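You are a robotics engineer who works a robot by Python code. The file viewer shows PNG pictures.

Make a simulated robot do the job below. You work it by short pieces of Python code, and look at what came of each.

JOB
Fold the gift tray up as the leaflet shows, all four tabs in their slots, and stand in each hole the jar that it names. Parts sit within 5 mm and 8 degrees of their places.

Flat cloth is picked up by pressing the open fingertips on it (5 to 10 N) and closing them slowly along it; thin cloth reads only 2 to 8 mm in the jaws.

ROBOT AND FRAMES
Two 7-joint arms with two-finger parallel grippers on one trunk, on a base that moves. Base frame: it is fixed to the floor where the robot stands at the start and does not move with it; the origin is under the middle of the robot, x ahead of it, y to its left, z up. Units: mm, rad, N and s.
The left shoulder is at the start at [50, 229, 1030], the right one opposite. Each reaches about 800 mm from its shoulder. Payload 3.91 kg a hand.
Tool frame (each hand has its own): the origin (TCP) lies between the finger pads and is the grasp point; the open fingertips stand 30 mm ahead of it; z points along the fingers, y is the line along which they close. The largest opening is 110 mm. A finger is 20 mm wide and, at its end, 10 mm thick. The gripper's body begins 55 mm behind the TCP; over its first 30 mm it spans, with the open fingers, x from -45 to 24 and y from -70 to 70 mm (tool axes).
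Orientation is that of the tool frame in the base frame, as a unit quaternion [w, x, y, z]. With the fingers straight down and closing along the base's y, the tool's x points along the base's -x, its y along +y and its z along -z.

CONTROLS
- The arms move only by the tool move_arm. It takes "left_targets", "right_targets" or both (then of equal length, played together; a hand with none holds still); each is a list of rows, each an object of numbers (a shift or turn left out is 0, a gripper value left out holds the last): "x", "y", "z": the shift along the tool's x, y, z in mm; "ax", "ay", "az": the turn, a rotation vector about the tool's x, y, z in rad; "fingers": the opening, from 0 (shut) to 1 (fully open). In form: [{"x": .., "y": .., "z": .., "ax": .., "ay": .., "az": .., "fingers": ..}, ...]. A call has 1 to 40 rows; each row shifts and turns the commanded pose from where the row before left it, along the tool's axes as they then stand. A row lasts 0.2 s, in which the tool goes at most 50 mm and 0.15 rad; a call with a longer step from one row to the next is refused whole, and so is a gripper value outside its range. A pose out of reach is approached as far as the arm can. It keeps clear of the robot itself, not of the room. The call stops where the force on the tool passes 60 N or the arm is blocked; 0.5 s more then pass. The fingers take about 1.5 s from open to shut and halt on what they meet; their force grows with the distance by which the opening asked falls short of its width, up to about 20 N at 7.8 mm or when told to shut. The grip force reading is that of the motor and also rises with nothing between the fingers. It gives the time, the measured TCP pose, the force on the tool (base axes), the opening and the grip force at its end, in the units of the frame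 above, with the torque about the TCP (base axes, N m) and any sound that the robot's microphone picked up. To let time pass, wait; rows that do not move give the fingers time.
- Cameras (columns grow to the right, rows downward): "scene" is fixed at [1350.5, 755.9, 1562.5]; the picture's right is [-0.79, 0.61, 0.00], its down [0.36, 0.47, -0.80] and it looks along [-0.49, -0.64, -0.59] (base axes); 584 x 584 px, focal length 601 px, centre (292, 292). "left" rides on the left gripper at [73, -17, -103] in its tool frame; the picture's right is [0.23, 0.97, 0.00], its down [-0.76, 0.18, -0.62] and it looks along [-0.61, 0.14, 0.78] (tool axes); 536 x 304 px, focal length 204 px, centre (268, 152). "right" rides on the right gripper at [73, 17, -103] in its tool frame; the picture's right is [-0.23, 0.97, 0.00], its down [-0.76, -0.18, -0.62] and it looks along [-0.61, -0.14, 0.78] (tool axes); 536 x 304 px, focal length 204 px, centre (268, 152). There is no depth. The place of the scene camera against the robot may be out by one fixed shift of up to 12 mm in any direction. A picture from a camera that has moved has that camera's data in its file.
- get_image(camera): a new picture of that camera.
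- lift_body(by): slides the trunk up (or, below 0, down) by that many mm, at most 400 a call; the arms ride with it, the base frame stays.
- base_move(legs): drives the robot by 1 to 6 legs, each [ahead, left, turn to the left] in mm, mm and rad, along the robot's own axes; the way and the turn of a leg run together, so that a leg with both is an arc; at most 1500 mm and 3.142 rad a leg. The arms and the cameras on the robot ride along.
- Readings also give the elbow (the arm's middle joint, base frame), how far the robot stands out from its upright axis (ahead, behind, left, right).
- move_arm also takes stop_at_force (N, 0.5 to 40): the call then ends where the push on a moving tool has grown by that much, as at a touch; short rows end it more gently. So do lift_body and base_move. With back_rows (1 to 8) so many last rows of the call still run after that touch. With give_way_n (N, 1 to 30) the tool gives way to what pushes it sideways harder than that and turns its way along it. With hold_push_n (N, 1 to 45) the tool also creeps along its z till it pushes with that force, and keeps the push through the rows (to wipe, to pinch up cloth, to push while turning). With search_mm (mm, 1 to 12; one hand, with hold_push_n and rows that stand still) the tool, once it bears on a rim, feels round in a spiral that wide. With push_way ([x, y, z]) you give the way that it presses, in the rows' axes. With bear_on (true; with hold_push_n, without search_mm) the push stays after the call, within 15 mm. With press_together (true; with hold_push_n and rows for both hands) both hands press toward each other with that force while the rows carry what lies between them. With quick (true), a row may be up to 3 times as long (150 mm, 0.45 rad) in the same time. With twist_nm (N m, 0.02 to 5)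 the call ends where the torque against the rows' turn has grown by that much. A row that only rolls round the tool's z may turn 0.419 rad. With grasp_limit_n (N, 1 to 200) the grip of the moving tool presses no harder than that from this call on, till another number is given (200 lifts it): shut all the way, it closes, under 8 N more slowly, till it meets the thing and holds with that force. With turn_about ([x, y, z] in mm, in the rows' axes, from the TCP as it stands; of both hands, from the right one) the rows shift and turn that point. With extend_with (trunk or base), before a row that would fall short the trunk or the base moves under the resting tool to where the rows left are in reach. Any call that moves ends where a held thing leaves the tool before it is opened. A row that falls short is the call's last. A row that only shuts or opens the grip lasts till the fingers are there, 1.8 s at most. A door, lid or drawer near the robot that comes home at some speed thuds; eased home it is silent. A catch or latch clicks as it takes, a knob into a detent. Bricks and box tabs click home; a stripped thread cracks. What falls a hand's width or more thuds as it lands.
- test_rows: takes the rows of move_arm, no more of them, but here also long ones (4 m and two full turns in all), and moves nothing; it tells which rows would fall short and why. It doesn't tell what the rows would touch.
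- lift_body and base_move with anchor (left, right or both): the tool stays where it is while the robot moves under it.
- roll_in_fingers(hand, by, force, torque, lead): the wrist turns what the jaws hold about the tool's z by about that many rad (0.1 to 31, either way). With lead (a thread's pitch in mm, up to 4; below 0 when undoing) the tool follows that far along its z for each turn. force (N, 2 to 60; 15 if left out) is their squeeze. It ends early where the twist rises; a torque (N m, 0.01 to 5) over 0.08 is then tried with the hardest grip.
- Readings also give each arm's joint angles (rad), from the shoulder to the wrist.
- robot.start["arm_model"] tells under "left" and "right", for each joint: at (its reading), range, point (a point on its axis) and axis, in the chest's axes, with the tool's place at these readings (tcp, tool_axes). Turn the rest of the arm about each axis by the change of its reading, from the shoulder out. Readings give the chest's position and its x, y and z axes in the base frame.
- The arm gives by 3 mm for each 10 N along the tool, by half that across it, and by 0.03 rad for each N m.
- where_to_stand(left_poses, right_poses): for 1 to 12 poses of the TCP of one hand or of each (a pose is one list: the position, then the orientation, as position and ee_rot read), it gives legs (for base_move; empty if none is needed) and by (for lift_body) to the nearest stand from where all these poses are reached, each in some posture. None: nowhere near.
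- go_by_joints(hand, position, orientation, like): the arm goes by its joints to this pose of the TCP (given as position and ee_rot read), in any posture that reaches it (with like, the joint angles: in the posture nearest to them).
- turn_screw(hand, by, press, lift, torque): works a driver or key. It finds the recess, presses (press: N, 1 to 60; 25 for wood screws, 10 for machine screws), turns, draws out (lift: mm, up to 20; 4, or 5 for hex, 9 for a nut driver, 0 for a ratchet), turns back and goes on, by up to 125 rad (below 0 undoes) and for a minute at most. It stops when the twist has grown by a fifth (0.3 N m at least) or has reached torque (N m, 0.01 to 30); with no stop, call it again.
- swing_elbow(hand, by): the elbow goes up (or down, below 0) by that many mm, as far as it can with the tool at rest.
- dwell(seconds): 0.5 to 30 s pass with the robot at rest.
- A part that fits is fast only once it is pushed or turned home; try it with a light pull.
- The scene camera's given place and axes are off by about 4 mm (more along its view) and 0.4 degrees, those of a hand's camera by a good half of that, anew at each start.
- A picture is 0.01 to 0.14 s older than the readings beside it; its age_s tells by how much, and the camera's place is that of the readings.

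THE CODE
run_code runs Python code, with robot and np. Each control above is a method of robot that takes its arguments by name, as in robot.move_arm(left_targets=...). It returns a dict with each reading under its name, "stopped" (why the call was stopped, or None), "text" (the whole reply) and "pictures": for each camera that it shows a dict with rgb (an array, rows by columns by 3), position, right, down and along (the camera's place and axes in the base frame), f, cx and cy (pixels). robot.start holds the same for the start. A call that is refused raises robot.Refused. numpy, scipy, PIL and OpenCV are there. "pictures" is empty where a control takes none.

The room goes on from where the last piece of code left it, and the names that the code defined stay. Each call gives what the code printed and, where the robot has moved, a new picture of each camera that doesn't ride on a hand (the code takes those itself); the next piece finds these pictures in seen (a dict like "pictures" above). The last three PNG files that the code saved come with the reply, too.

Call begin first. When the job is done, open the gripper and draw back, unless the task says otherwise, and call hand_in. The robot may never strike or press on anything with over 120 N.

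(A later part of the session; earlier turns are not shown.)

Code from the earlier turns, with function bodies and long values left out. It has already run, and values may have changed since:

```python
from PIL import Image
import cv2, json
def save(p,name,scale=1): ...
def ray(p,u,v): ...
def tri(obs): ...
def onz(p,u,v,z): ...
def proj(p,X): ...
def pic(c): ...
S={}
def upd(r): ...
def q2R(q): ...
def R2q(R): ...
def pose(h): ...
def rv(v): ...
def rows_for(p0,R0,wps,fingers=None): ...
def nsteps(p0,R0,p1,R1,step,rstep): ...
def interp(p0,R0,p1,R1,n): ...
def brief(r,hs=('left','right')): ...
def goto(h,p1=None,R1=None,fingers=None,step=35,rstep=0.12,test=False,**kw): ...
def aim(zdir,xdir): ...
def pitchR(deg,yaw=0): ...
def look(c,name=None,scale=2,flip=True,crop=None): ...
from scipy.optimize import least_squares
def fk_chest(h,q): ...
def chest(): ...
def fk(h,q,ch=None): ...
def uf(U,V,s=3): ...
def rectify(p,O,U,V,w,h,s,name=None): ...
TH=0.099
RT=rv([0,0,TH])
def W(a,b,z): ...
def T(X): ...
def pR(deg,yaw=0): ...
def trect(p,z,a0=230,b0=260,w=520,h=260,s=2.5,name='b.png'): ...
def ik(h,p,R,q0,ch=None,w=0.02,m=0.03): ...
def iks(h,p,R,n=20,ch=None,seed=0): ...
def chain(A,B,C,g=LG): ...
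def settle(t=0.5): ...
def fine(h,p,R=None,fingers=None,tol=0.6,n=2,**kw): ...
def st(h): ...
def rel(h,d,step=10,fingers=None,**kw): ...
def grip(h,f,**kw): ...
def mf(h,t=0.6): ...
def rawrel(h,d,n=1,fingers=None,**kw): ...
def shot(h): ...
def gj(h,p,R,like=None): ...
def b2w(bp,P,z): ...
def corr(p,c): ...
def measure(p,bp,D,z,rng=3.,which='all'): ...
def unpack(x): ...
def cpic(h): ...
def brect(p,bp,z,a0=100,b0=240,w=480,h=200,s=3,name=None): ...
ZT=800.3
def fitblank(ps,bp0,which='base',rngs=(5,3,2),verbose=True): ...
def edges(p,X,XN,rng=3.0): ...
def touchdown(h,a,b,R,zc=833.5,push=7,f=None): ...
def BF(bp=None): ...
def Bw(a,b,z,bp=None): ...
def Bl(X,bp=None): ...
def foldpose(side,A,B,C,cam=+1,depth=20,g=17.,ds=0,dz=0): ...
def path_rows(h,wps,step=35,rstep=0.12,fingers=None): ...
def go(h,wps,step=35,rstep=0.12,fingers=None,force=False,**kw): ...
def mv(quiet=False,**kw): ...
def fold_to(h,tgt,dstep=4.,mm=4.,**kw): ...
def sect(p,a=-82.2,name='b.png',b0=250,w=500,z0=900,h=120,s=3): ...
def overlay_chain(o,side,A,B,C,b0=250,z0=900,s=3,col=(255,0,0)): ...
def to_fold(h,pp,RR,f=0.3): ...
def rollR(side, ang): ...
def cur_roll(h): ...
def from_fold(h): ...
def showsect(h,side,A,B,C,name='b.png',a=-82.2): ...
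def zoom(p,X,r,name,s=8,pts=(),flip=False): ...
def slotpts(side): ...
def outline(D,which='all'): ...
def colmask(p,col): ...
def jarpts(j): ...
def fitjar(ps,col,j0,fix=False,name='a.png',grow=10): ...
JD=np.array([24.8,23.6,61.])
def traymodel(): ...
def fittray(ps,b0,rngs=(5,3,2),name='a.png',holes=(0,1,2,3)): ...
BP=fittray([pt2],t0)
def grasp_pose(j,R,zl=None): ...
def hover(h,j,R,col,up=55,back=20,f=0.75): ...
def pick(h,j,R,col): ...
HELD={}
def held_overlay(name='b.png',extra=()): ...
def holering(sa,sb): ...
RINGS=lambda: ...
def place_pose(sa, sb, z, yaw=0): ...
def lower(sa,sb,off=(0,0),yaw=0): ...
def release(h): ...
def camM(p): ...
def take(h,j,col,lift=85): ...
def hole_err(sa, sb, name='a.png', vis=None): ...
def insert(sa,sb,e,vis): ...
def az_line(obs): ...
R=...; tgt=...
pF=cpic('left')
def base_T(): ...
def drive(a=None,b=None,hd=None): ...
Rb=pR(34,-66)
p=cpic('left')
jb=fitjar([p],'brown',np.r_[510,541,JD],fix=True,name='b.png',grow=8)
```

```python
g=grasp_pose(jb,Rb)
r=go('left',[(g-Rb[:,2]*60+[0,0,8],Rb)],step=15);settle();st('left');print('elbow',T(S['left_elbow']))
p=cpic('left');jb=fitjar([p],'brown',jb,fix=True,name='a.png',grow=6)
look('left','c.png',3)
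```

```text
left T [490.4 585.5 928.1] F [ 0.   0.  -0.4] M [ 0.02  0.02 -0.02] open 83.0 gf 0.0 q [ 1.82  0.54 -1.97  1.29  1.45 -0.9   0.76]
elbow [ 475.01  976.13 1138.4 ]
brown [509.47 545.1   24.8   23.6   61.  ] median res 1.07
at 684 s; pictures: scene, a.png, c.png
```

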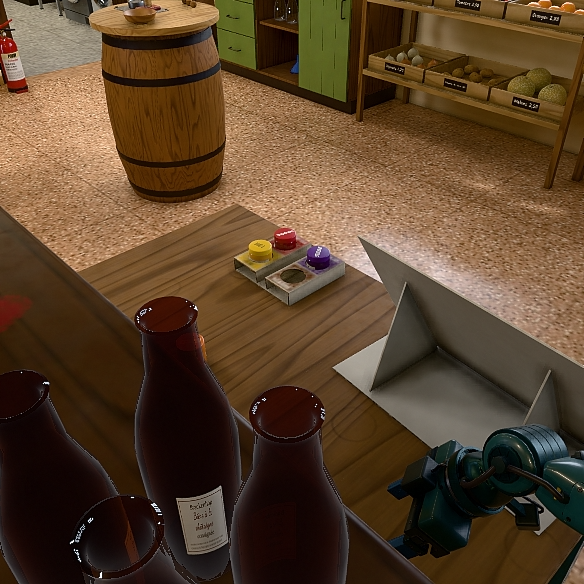

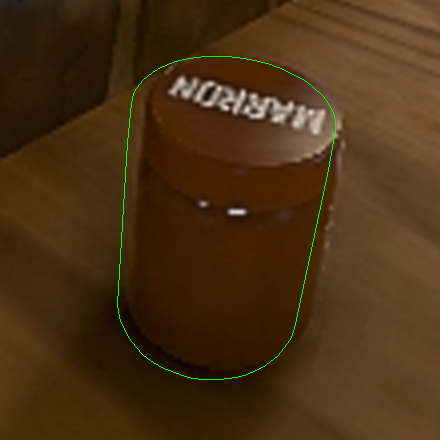

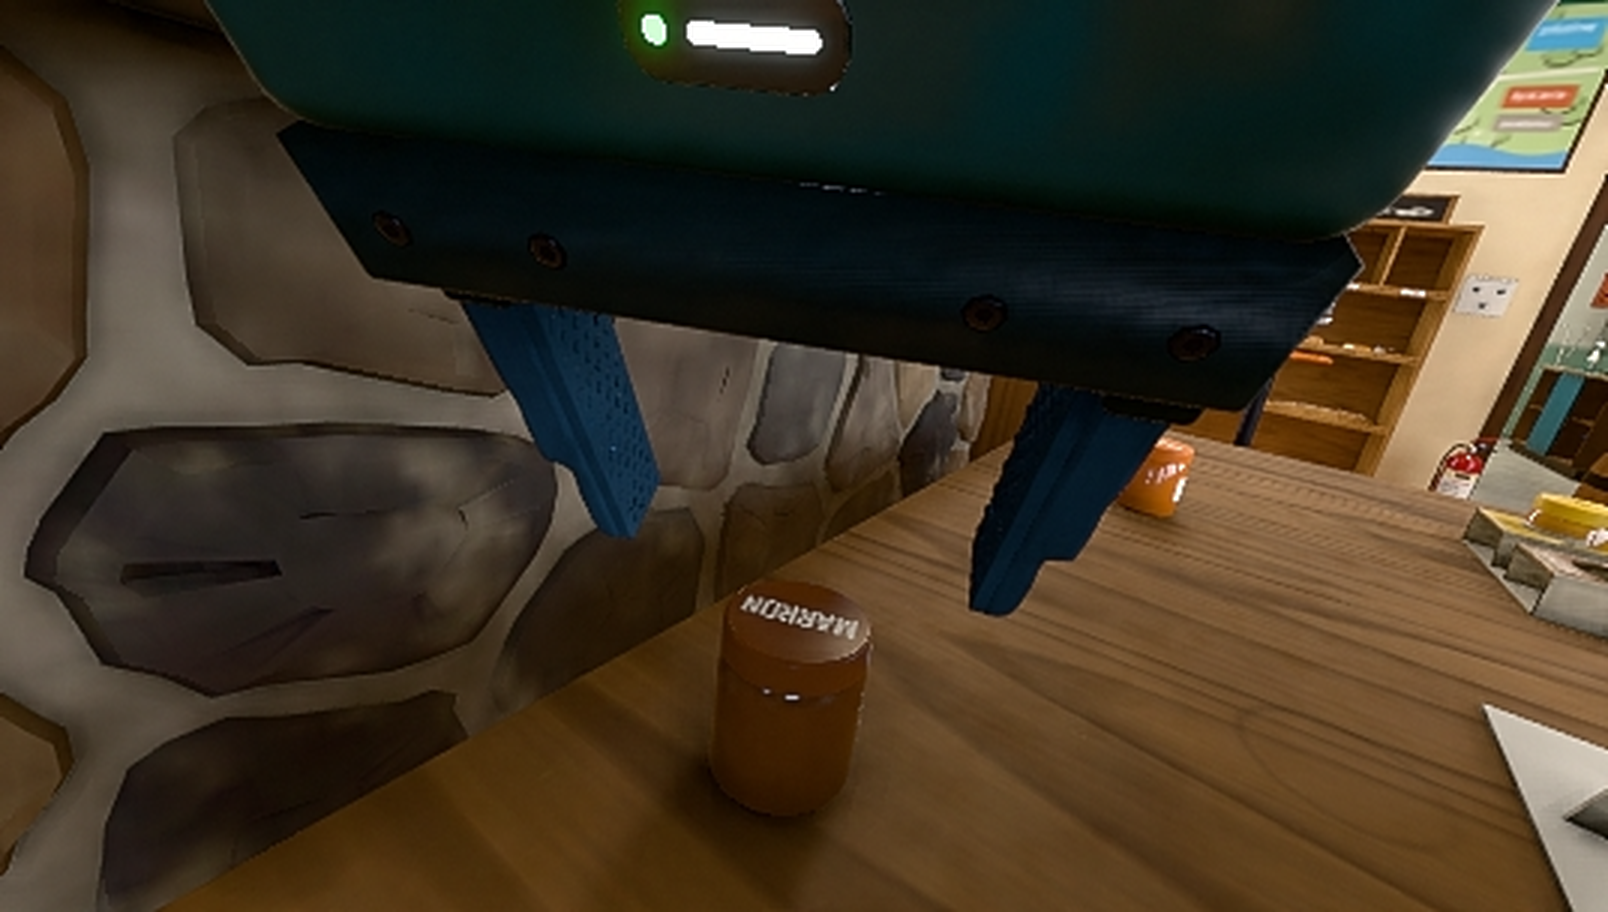

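```python
jb[:2]=[507.7,544.3]
g=grasp_pose(jb,Rb)
r=fine('left',g-Rb[:,2]*32,Rb,n=1)
r=goto('left',g,Rb,step=5,quiet=True,stop_at_force=3);assert not r['stopped']
r=fine('left',g,Rb,tol=0.8);print('elbow',T(S['left_elbow']))
look('left','c.png',2)
take('left',jb,'brown',lift=25)
pB=cpic('left')
save(dict(rgb=np.ascontiguousarray((255*(HELD['img'][0:190,125:410][::-1,::-1]/255.)**.6).astype(np.uint8))),'a.png',4)
```

```text
left T [496.7 566.6 896. ] F [ 0.6 -0.3 -0.4] M [ 0.01 -0.05 -0.05] open 83.0 gf 0.0 q [ 1.73  0.48 -1.96  1.17  1.44 -0.85  0.72]
left T [506.1 553.6 869.1] F [ 0.1 -0.3 -0.1] M [-0.   -0.01 -0.01] open 83.0 gf 0.0 q [ 1.65  0.43 -1.96  1.05  1.45 -0.8   0.66]
elbow [ 459.69  942.38 1099.3 ]
left T [506.  553.5 869.3] F [-0.3 -0.5  0.3] M [ 0.01  0.01 -0.02] open 49.4 gf 19.8 q [ 1.65  0.43 -1.95  1.05  1.45 -0.8   0.66]
brown [508.53 547.03  24.8   23.6   61.  ] median res 1.41
base in tool [32.86 -0.29 61.07] up [-0.56 -0.   -0.83] cam [  9.92 -65.3  162.36]
weight [-0.17 -0.29 -2.06]
at 694 s; pictures: scene, c.png, b.png, a.png
```

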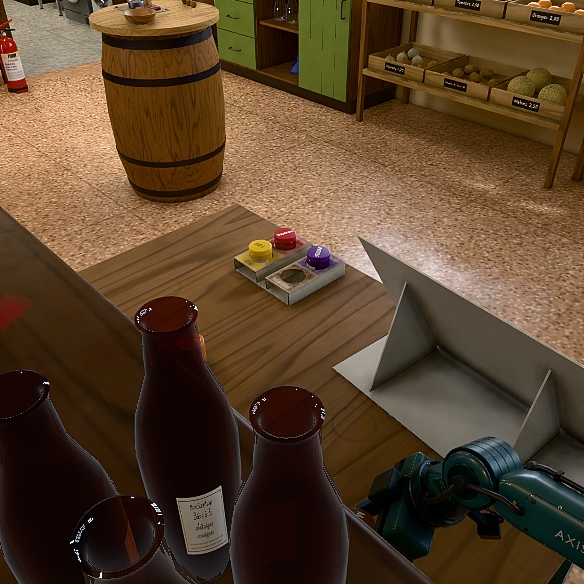

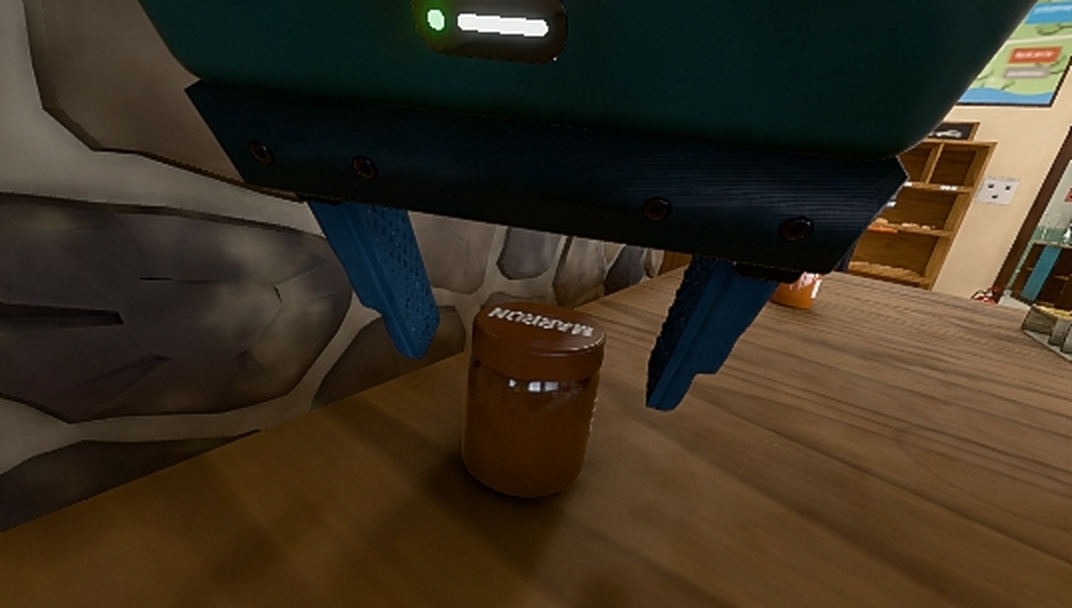

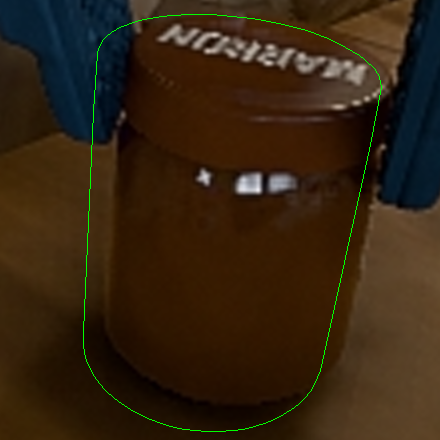

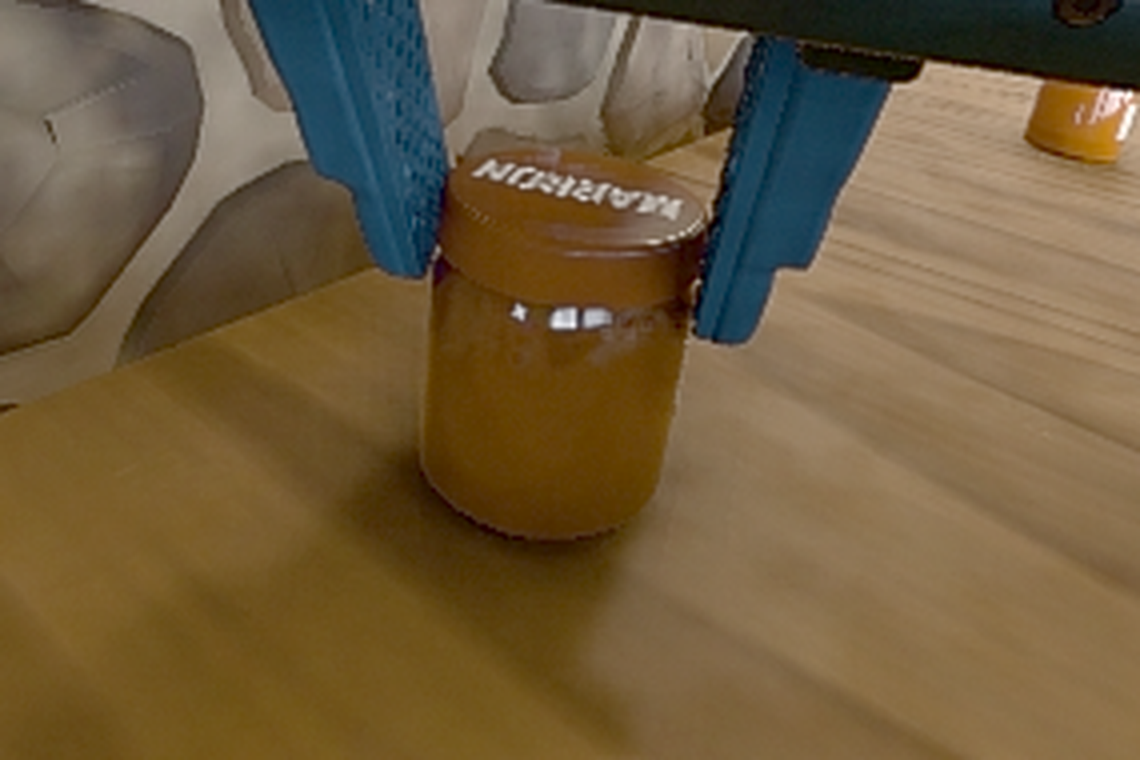

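```python
r=go('left',[(W(450,680,965),None),(W(365,810,1090),None)],step=20);st('left');print('elbow',T(S['left_elbow']))
drive(-470,1150)
drive(hd=0)
st('left');print(S['stands out'])
drive(-470,-60)
st('left');st('right')
look('left','a.png',2)
```

```text
left T [ 364.6  810.5 1089.3] F [ 0.9 -0.7 -1.7] M [0.06 0.05 0.01] open 49.4 gf 19.7 q [ 2.36  0.99 -1.78  2.22  1.65 -1.42  1.14]
elbow [ 501.95 1145.2  1205.2 ]
base [-470.21 1148.3 ] -60.0 None {}
base [-468.51 1146.12] 1.1 None {}
left T [ -61.9 1349.5 1091. ] F [-0.5 -0.3 -1.6] M [-0.03  0.04 -0.01] open 49.4 gf 19.9 q [ 2.36  0.99 -1.78  2.22  1.64 -1.42  1.13]
[437.0, 295.0, 540.0, 552.0]
base [-486.69  -37.48] -0.7 None {}
left T [ -76.   149.9 1090.7] F [-0.7  1.  -1.5] M [ 0.01  0.02 -0.03] open 49.4 gf 19.9 q [ 2.36  0.99 -1.78  2.22  1.64 -1.42  1.14]
right T [-161.7 -292.8 1127.7] F [ 0.3 -0.6 -0.3] M [-0.01  0.    0.05] open 61.2 gf 0.1 q [ 2.18  1.05 -1.42  2.02  2.12 -1.97  0.95]
at 715 s; pictures: scene, a.png
```

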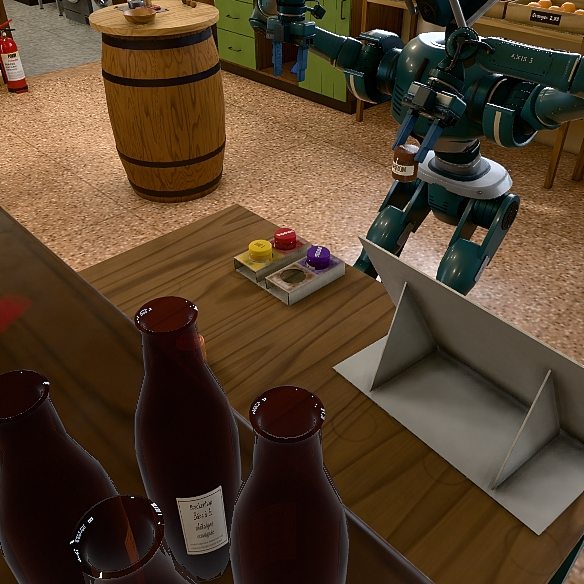

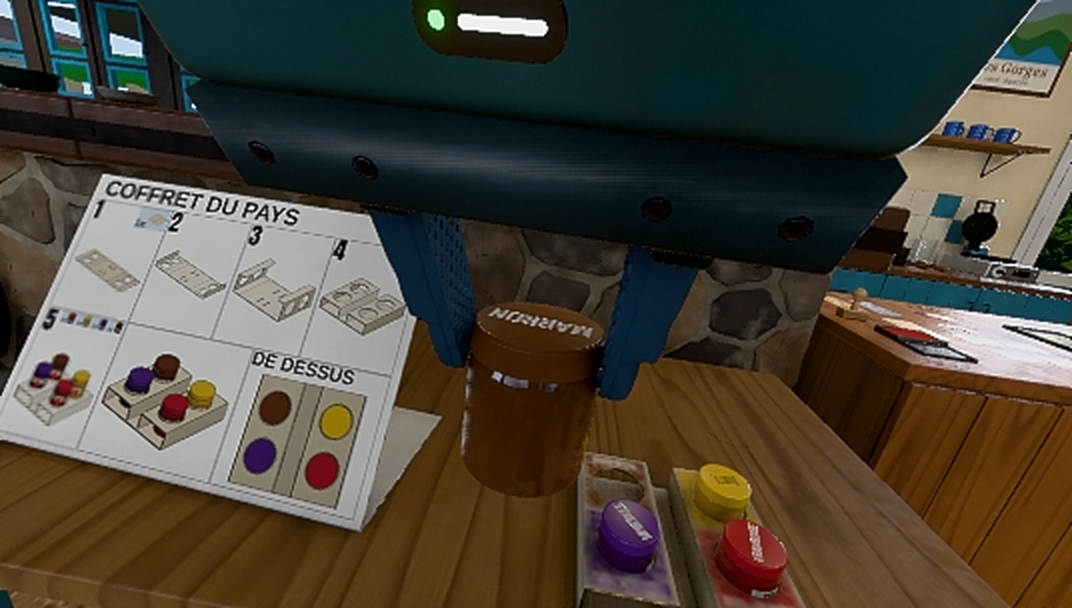

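```python
settle();p=cpic('left');pt,Rt=pose('left');up=Rt@HELD['up']
cv=lambda U,V:np.array([410-U/4,190-V/4])
rim=[cv(*u) for u in[(449,183),(706,226),(590,254),(665,243),(480,217),(560,149),(650,168),(480,154)]]
e1=np.cross(up,Rt[:,1]);e1/=np.linalg.norm(e1);e2=np.cross(up,e1)
t=np.linspace(0,2*np.pi,720);cc=np.outer(np.cos(t),e1)+np.outer(np.sin(t),e2)
X0=p['position']+camM(p)@HELD['cbase']
def f(x):
    X=X0+e1*x[0]+e2*x[1]+up*x[2];uv=proj(p,X+cc*24.0+up*60.5)
    return np.r_[[np.linalg.norm(uv-q,axis=1).min() for q in rim],x[2]*1.0]
s=least_squares(f,[1.,1.,0],diff_step=None,x_scale=1,method='lm');print(s.x,s.fun,e1,e2)
X=X0+e1*s.x[0]+e2*s.x[1]+up*s.x[2]
HELD['cbase']=camM(p).T@(X-p['position']);HELD['base']=Rt.T@(X-pt);print(HELD['base'])
pp,RR=place_pose(1,1,895)
r=go('left',[(W(60,70,1010),RR),(pp,RR)],step=25);settle();st('left')
e=hole_err(1,1,'c.png',vis=[(1,1)])
```

```text
[-6.35  3.2  -0.25] [ 0.43  0.18  1.43  0.75  0.31  0.1   0.07  0.28 -0.25] [-1.    0.01 -0.  ] [-0.01 -1.   -0.  ]
[28.81 -0.7  63.19]
left T [140.1  52.  963.4] F [ 0.4  1.  -2.8] M [-0.01  0.04 -0.03] open 49.4 gf 20.3 q [ 1.9   0.38 -1.93  1.42  1.38 -1.09  1.13]
tray [113.25  -1.54] n 32 jar-hole [  0.86   0.78 892.65]
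at 719 s; pictures: scene, c.png
```

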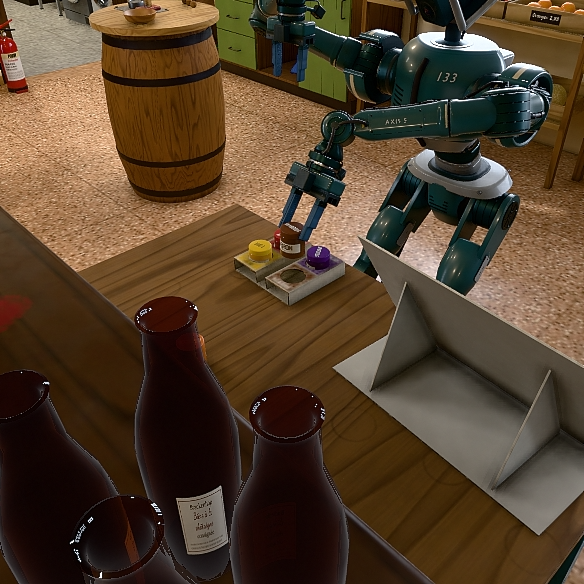

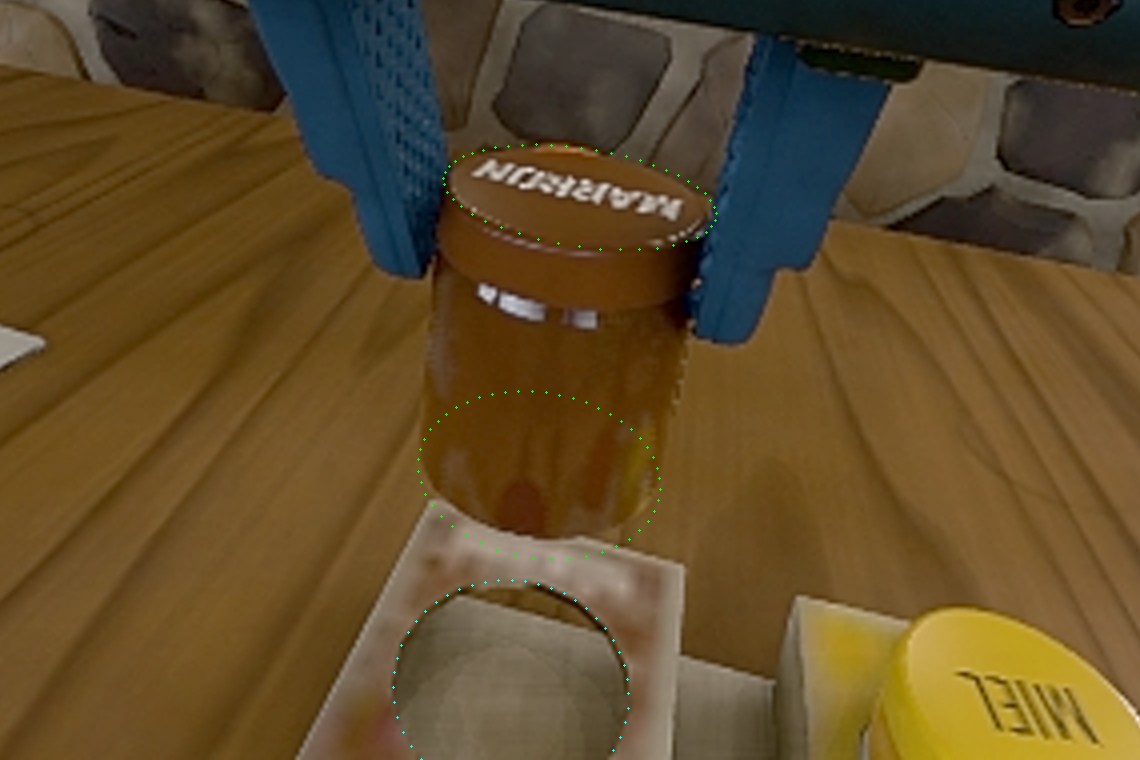

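```python
r=rawrel('left',[-e[0]-0.7,-e[1],850-e[2]],n=10,stop_at_force=2.5);settle();st('left')
e=hole_err(1,1,'a.png',vis=[(1,1)])
```

```text
left T [136.8  51.1 918.6] F [ 0.7 -0.6 -2.1] M [0.03 0.01 0.04] open 49.4 gf 19.9 q [ 1.83  0.38 -1.96  1.43  1.29 -1.04  1.19]
tray [113.16  -3.14] n 21 jar-hole [ -0.19   0.88 849.97]
at 722 s; pictures: scene, a.png
```

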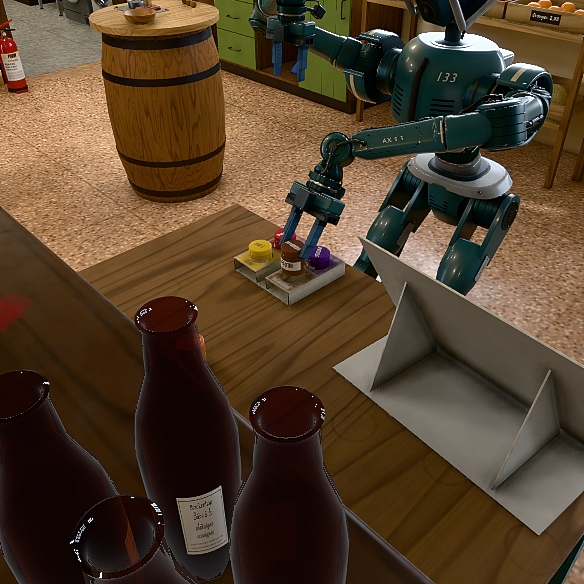

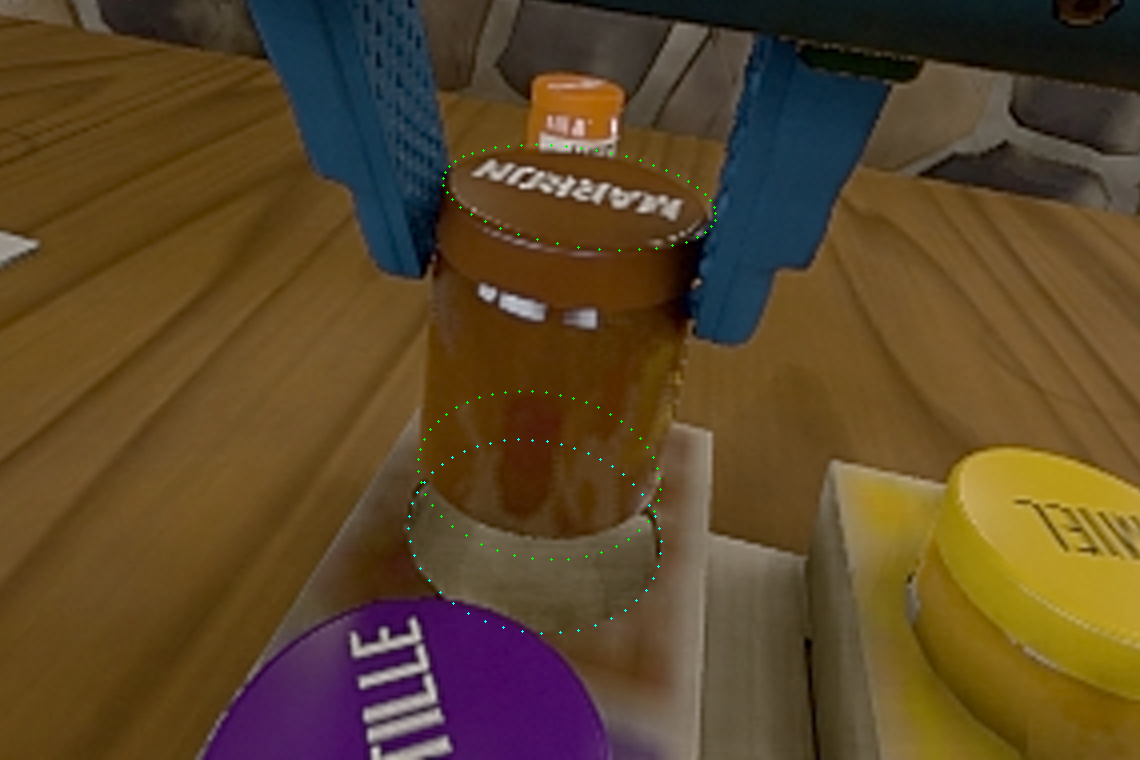

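```python
r=rawrel('left',[-0.4,-0.7,-10],n=6,stop_at_force=2.5);settle()
e=hole_err(1,1,'c.png',vis=[(1,1)])
r=rawrel('left',[0,0,-19],n=13,stop_at_force=2.5);print(mf('left'))
held_overlay('a.png',RINGS())
if not r['stopped']:
    r=rawrel('left',[0,0,-23],n=15,stop_at_force=3);print(mf('left'))
    held_overlay('b.png',RINGS())
```

```text
tray [114.54  -2.7 ] n 10 jar-hole [ -2.68  -0.06 841.62]
[-0.02  0.14 -1.69]
jar base [ 35.79  50.97 823.3 ] tilt [0.04 0.25]
STOPPED: stopped in row 15 (left hand): the force on the tool changed by as much as was asked; the commanded pose now l
[-0.26 -0.39  0.66]
jar base [ 34.07  50.59 802.73] tilt [-0.08  0.12]
at 732 s; pictures: scene, c.png, a.png, b.png
```

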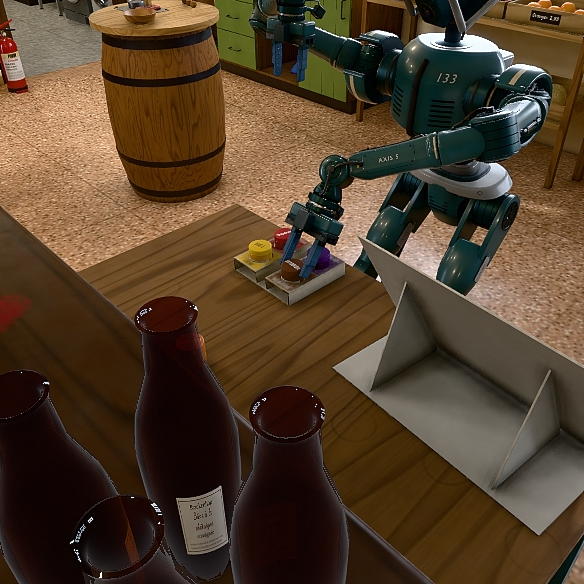

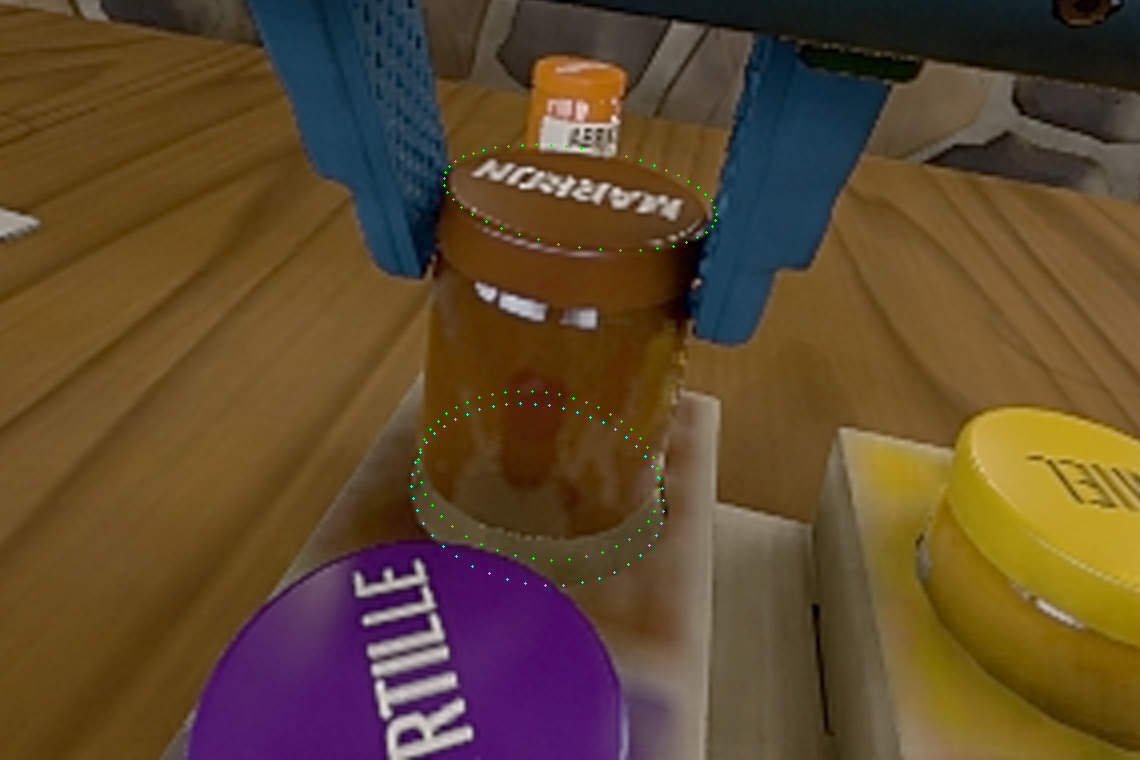

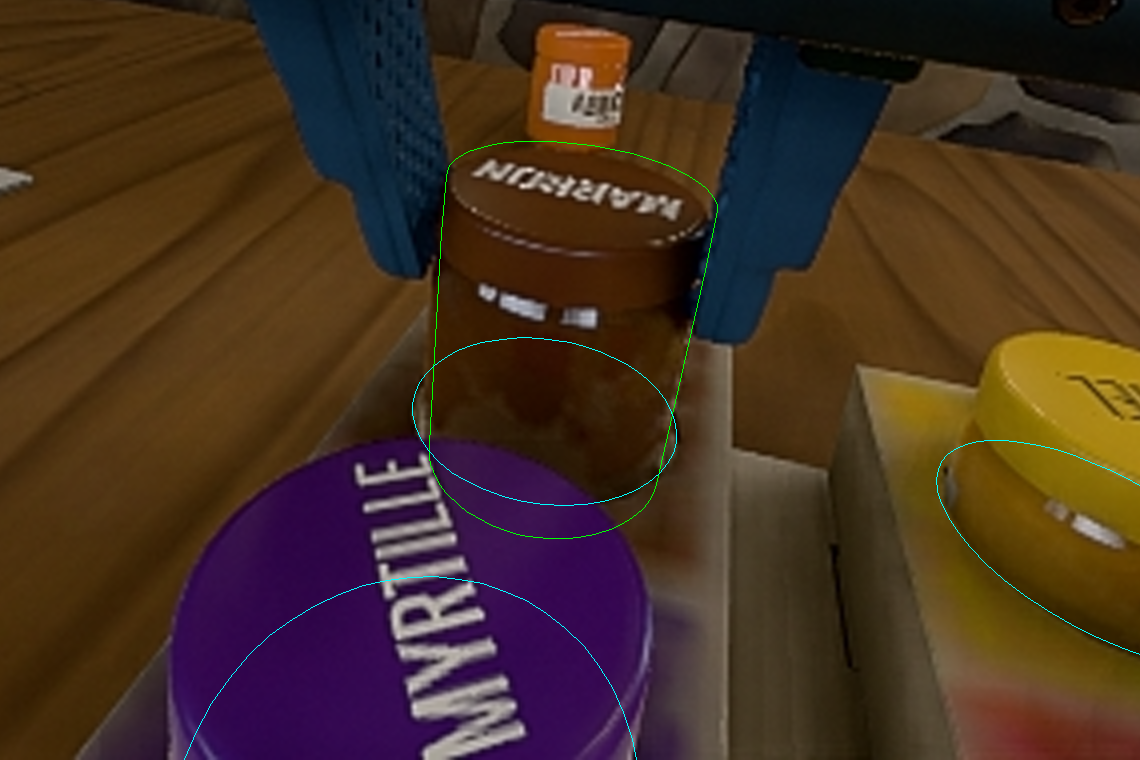

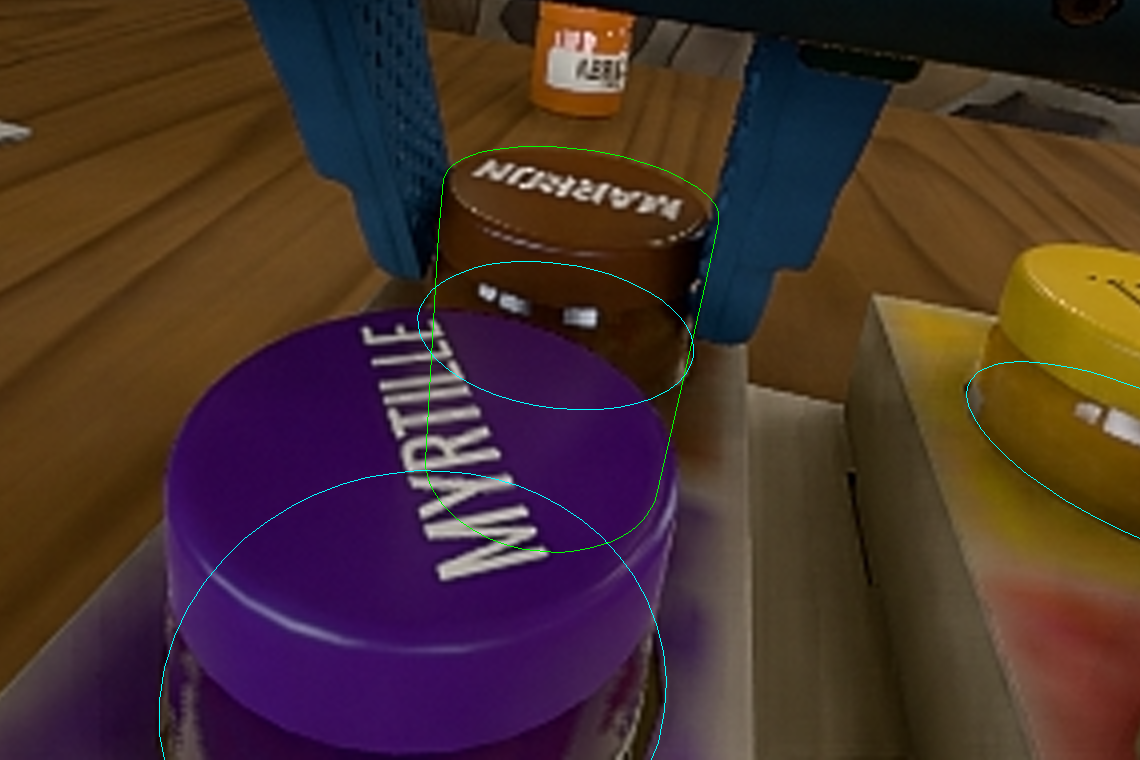

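```python
release('left')
r=go('left',[(W(85,15,965),pR(0,0))],fingers=1,step=20);settle()
p=cpic('left');pf1=p
o=brect(p,BP,864,a0=110,b0=120,w=240,h=220,s=4)
for sa in(1,-1):
    for sb in(1,-1): cv2.circle(o,(int((120-sb*52)*4),int((110-sa*36)*4)),99,(0,255,0),1)
Image.fromarray((255*(o/255.)**.75).astype(np.uint8)).save('a.png')
r=go('left',[(W(10,10,930),pR(35,0)),(W(-5,15,875),pR(50,0))],step=20);settle();st('left')
p=cpic('left');pf2=p
o=sect(p,b0=120,w=240,z0=885,h=100,s=5);o=(255*(o/255.)**.7).astype(np.uint8)
for sd in(1,-1):o=overlay_chain(o,sd,90,90,90,b0=120,z0=885,s=5)
Image.fromarray(o).save('b.png')
look('left','c.png',3)
```

```text
left T [136.2  50.4 940.8] F [-0.3  1.1 -0.4] M [-0.03  0.02  0.02] open 61.0 gf 0.1 q [ 1.88  0.38 -1.95  1.43  1.35 -1.07  1.16]
left T [ -3.8  17.4 876.3] F [-0.1  0.6  0. ] M [ 0.03  0.01 -0.01] open 109.8 gf 0.1 q [ 1.87  0.36 -2.13  2.09  0.69 -1.31  2.04]
at 740 s; pictures: scene, a.png, b.png, c.png
```

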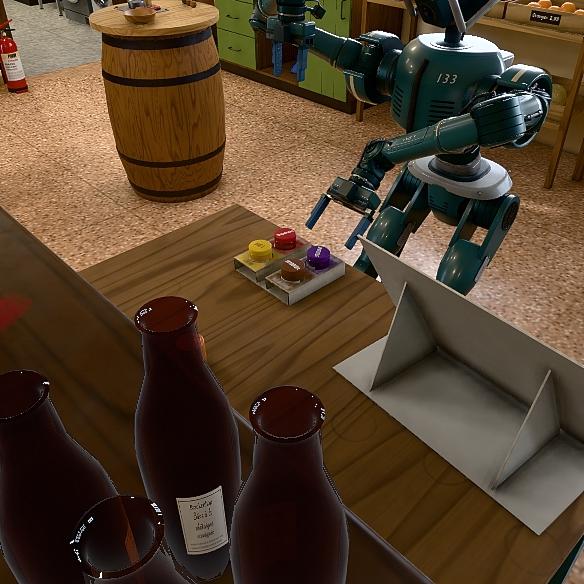

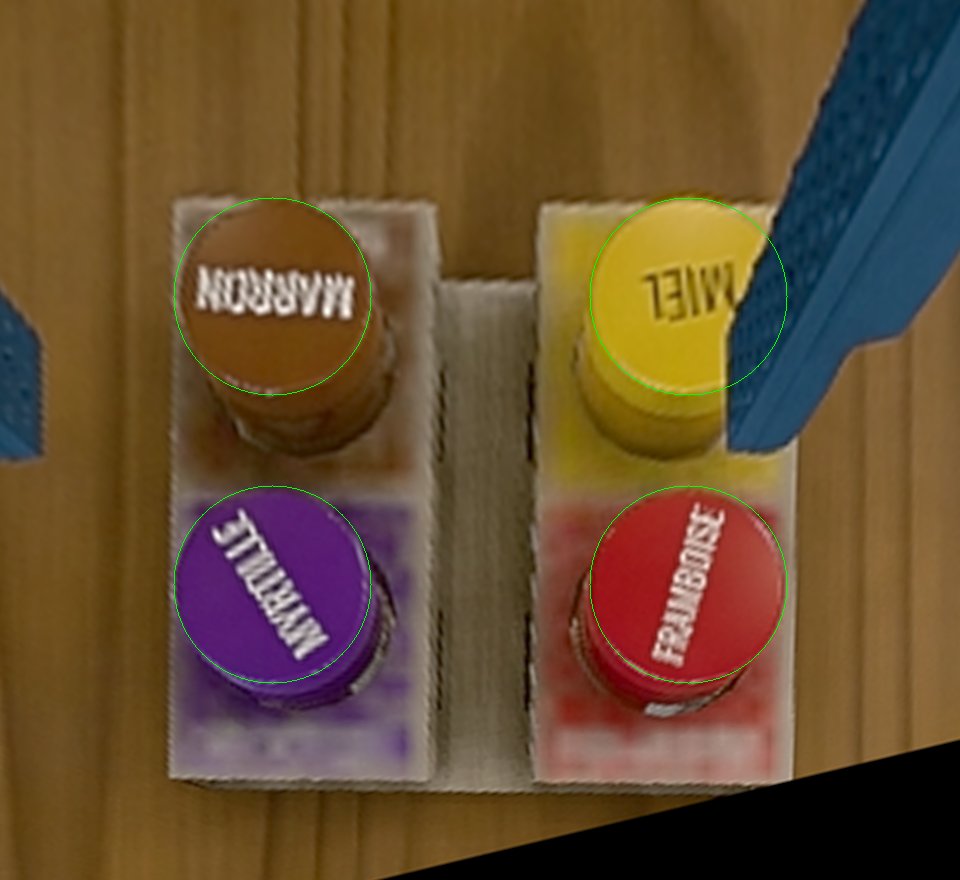

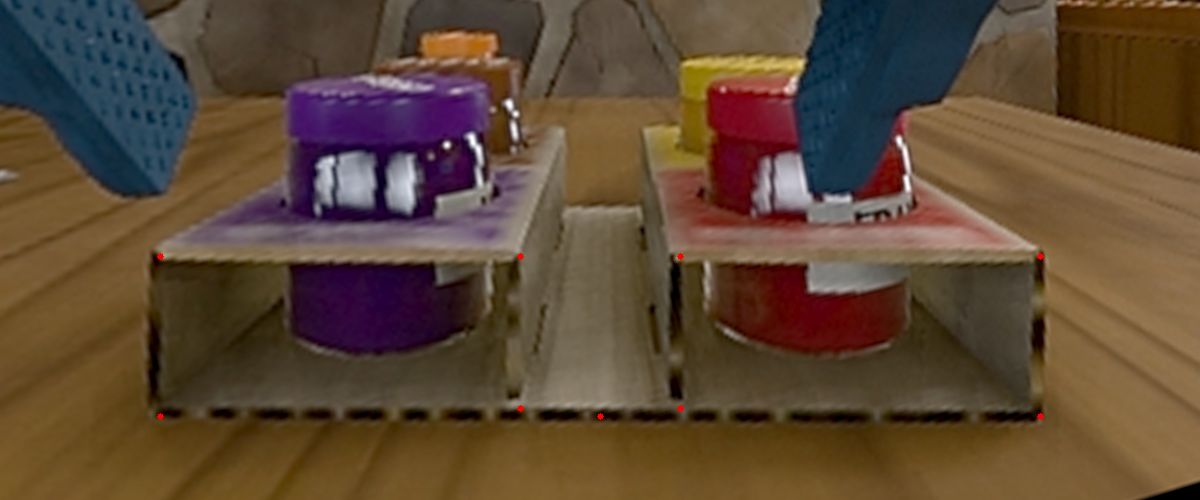

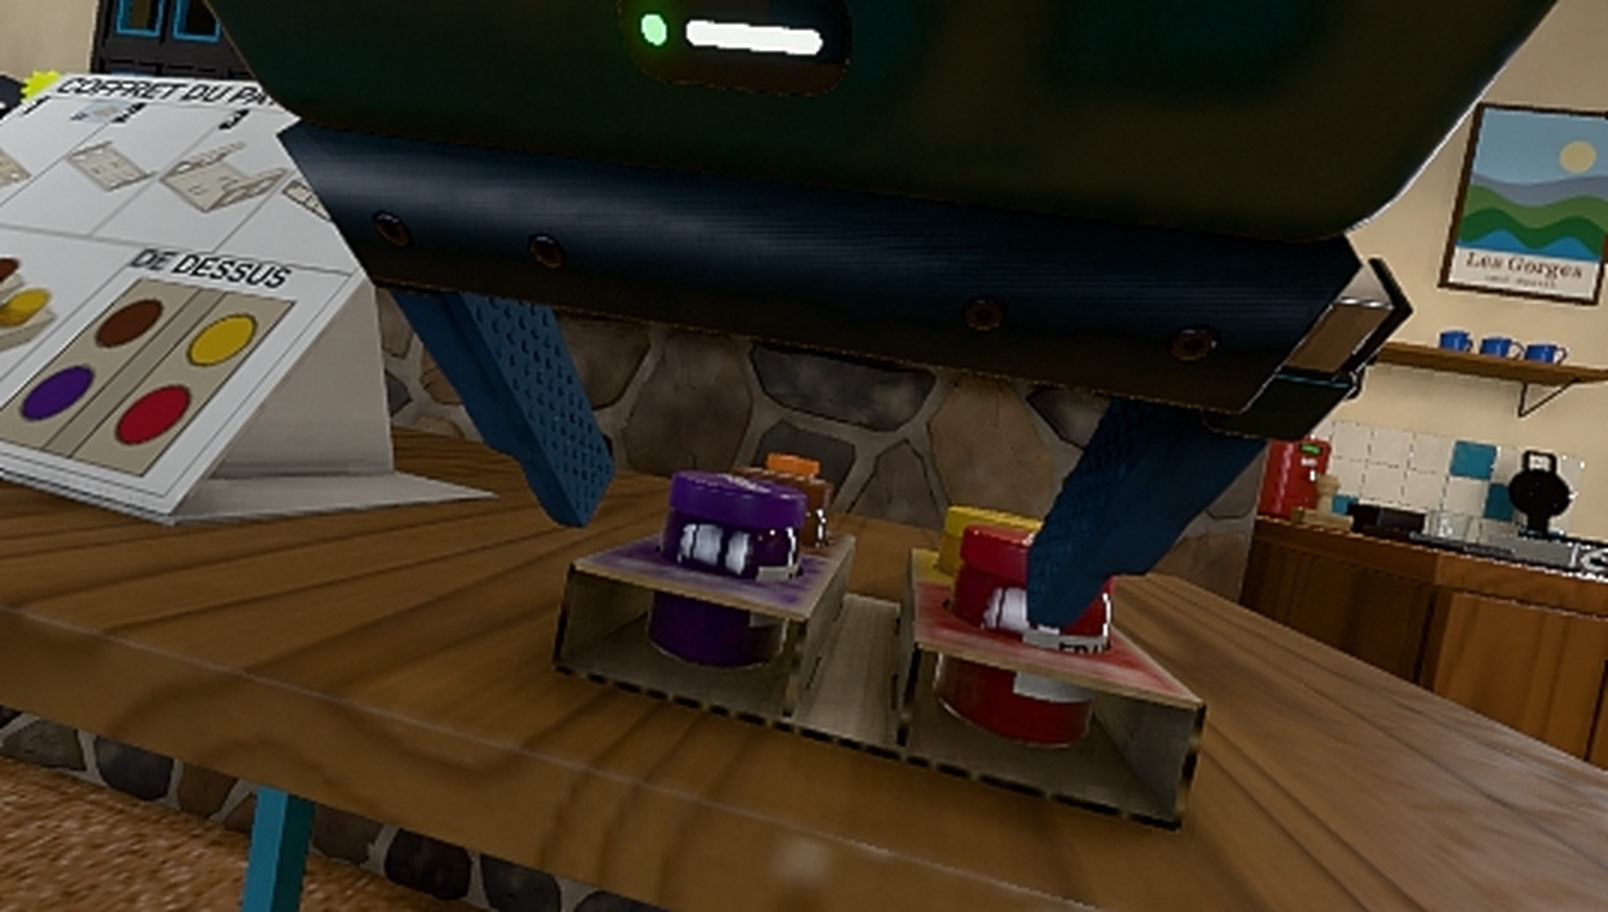

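```python
r=go('left',[(W(-30,60,980),pR(25,0)),(W(-70,90,1040),pR(15,0))],fingers=1,step=25)
r=grip('right',1)
r=robot.dwell(seconds=5);upd(r);print(r.get('heard'),r['stopped']);st('left');st('right')
look('left','a.png',3)
a=robot.start['pictures']['scene']['rgb'];b=pic('scene')['rgb']
Image.fromarray(np.concatenate([a[190:560,90:584],b[190:560,90:584]],1)).resize((1482,555),Image.LANCZOS).save('b.png')
```

```text
None None
left T [ -71.9   90.6 1040.5] F [-0.1 -1.   0.1] M [ 0.   -0.06  0.  ] open 109.8 gf 0.0 q [ 2.23  0.7  -1.83  2.01  1.84 -1.45  1.26]
right T [-162.1 -292.3 1128.1] F [-1.   0.4 -0.3] M [-0.05 -0.01  0.02] open 109.2 gf 0.1 q [ 2.19  1.04 -1.42  2.02  2.12 -1.97  0.95]
at 748 s; pictures: scene, a.png, b.png
```

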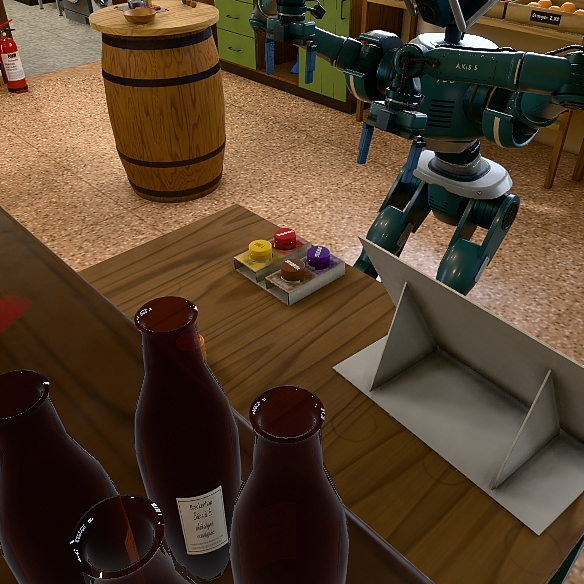

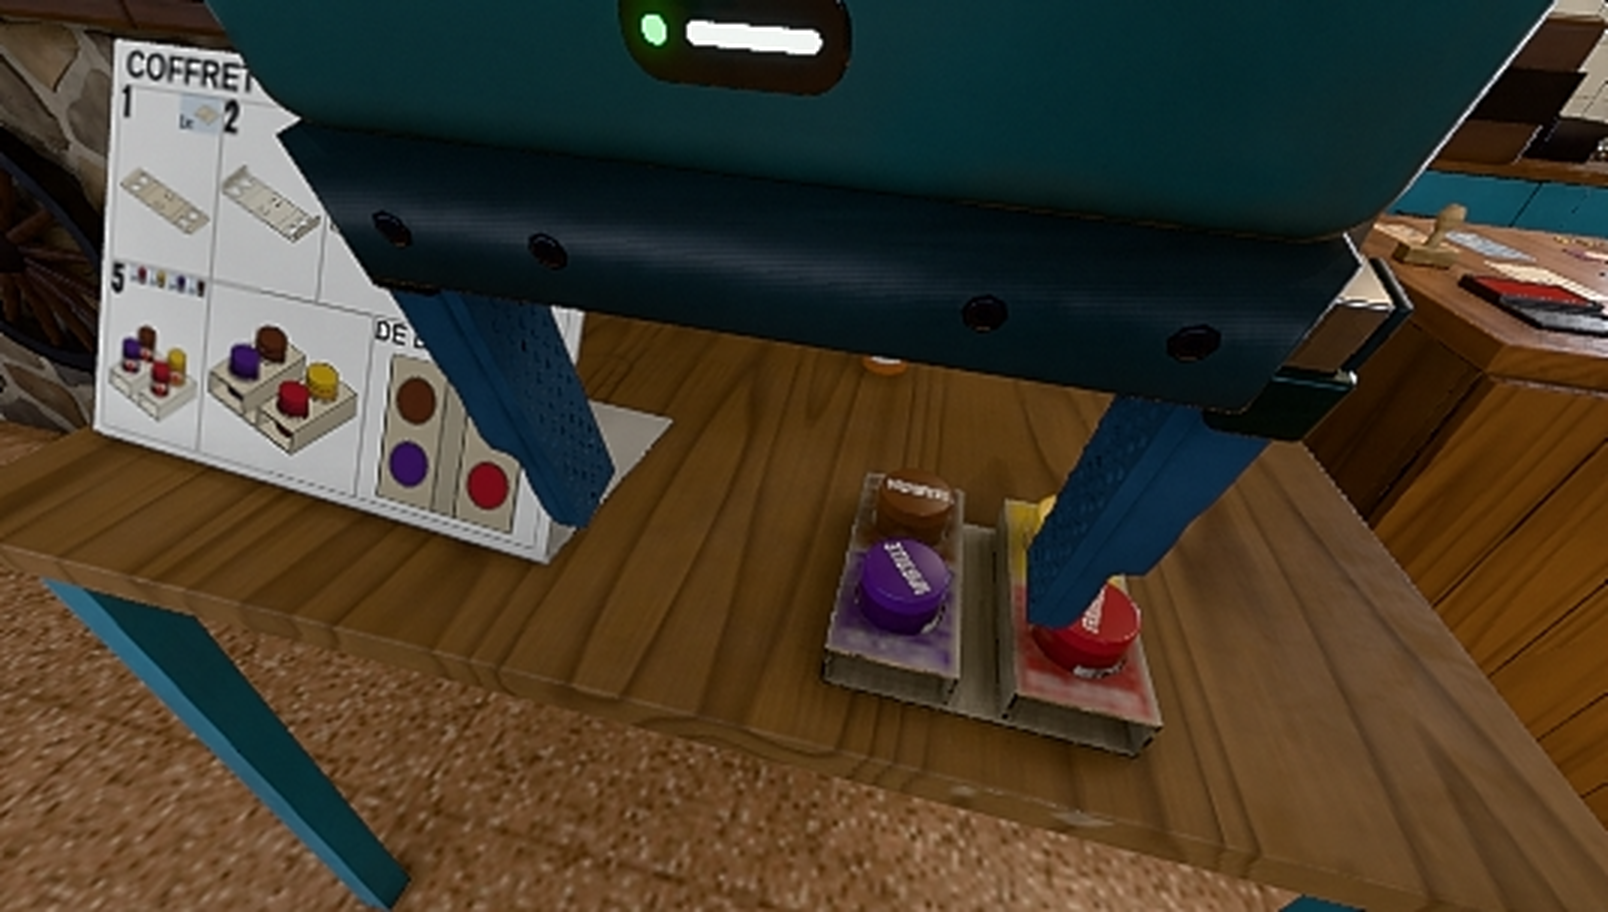

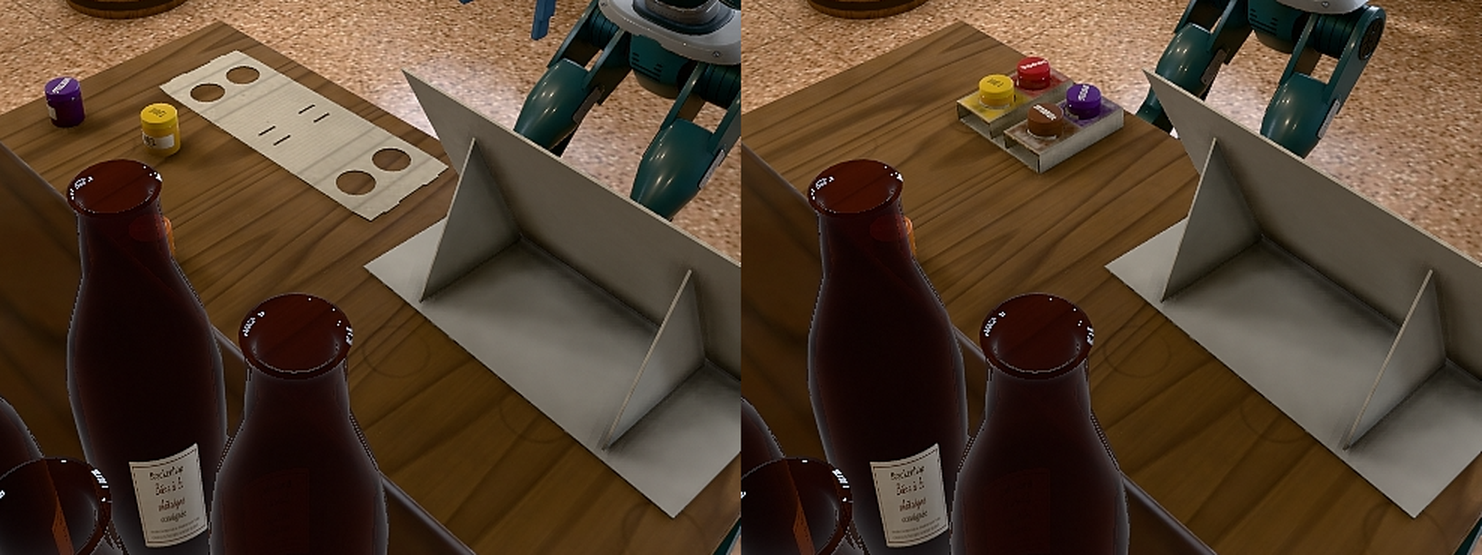

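Request:
hand_in()

```text
Handed in.
```

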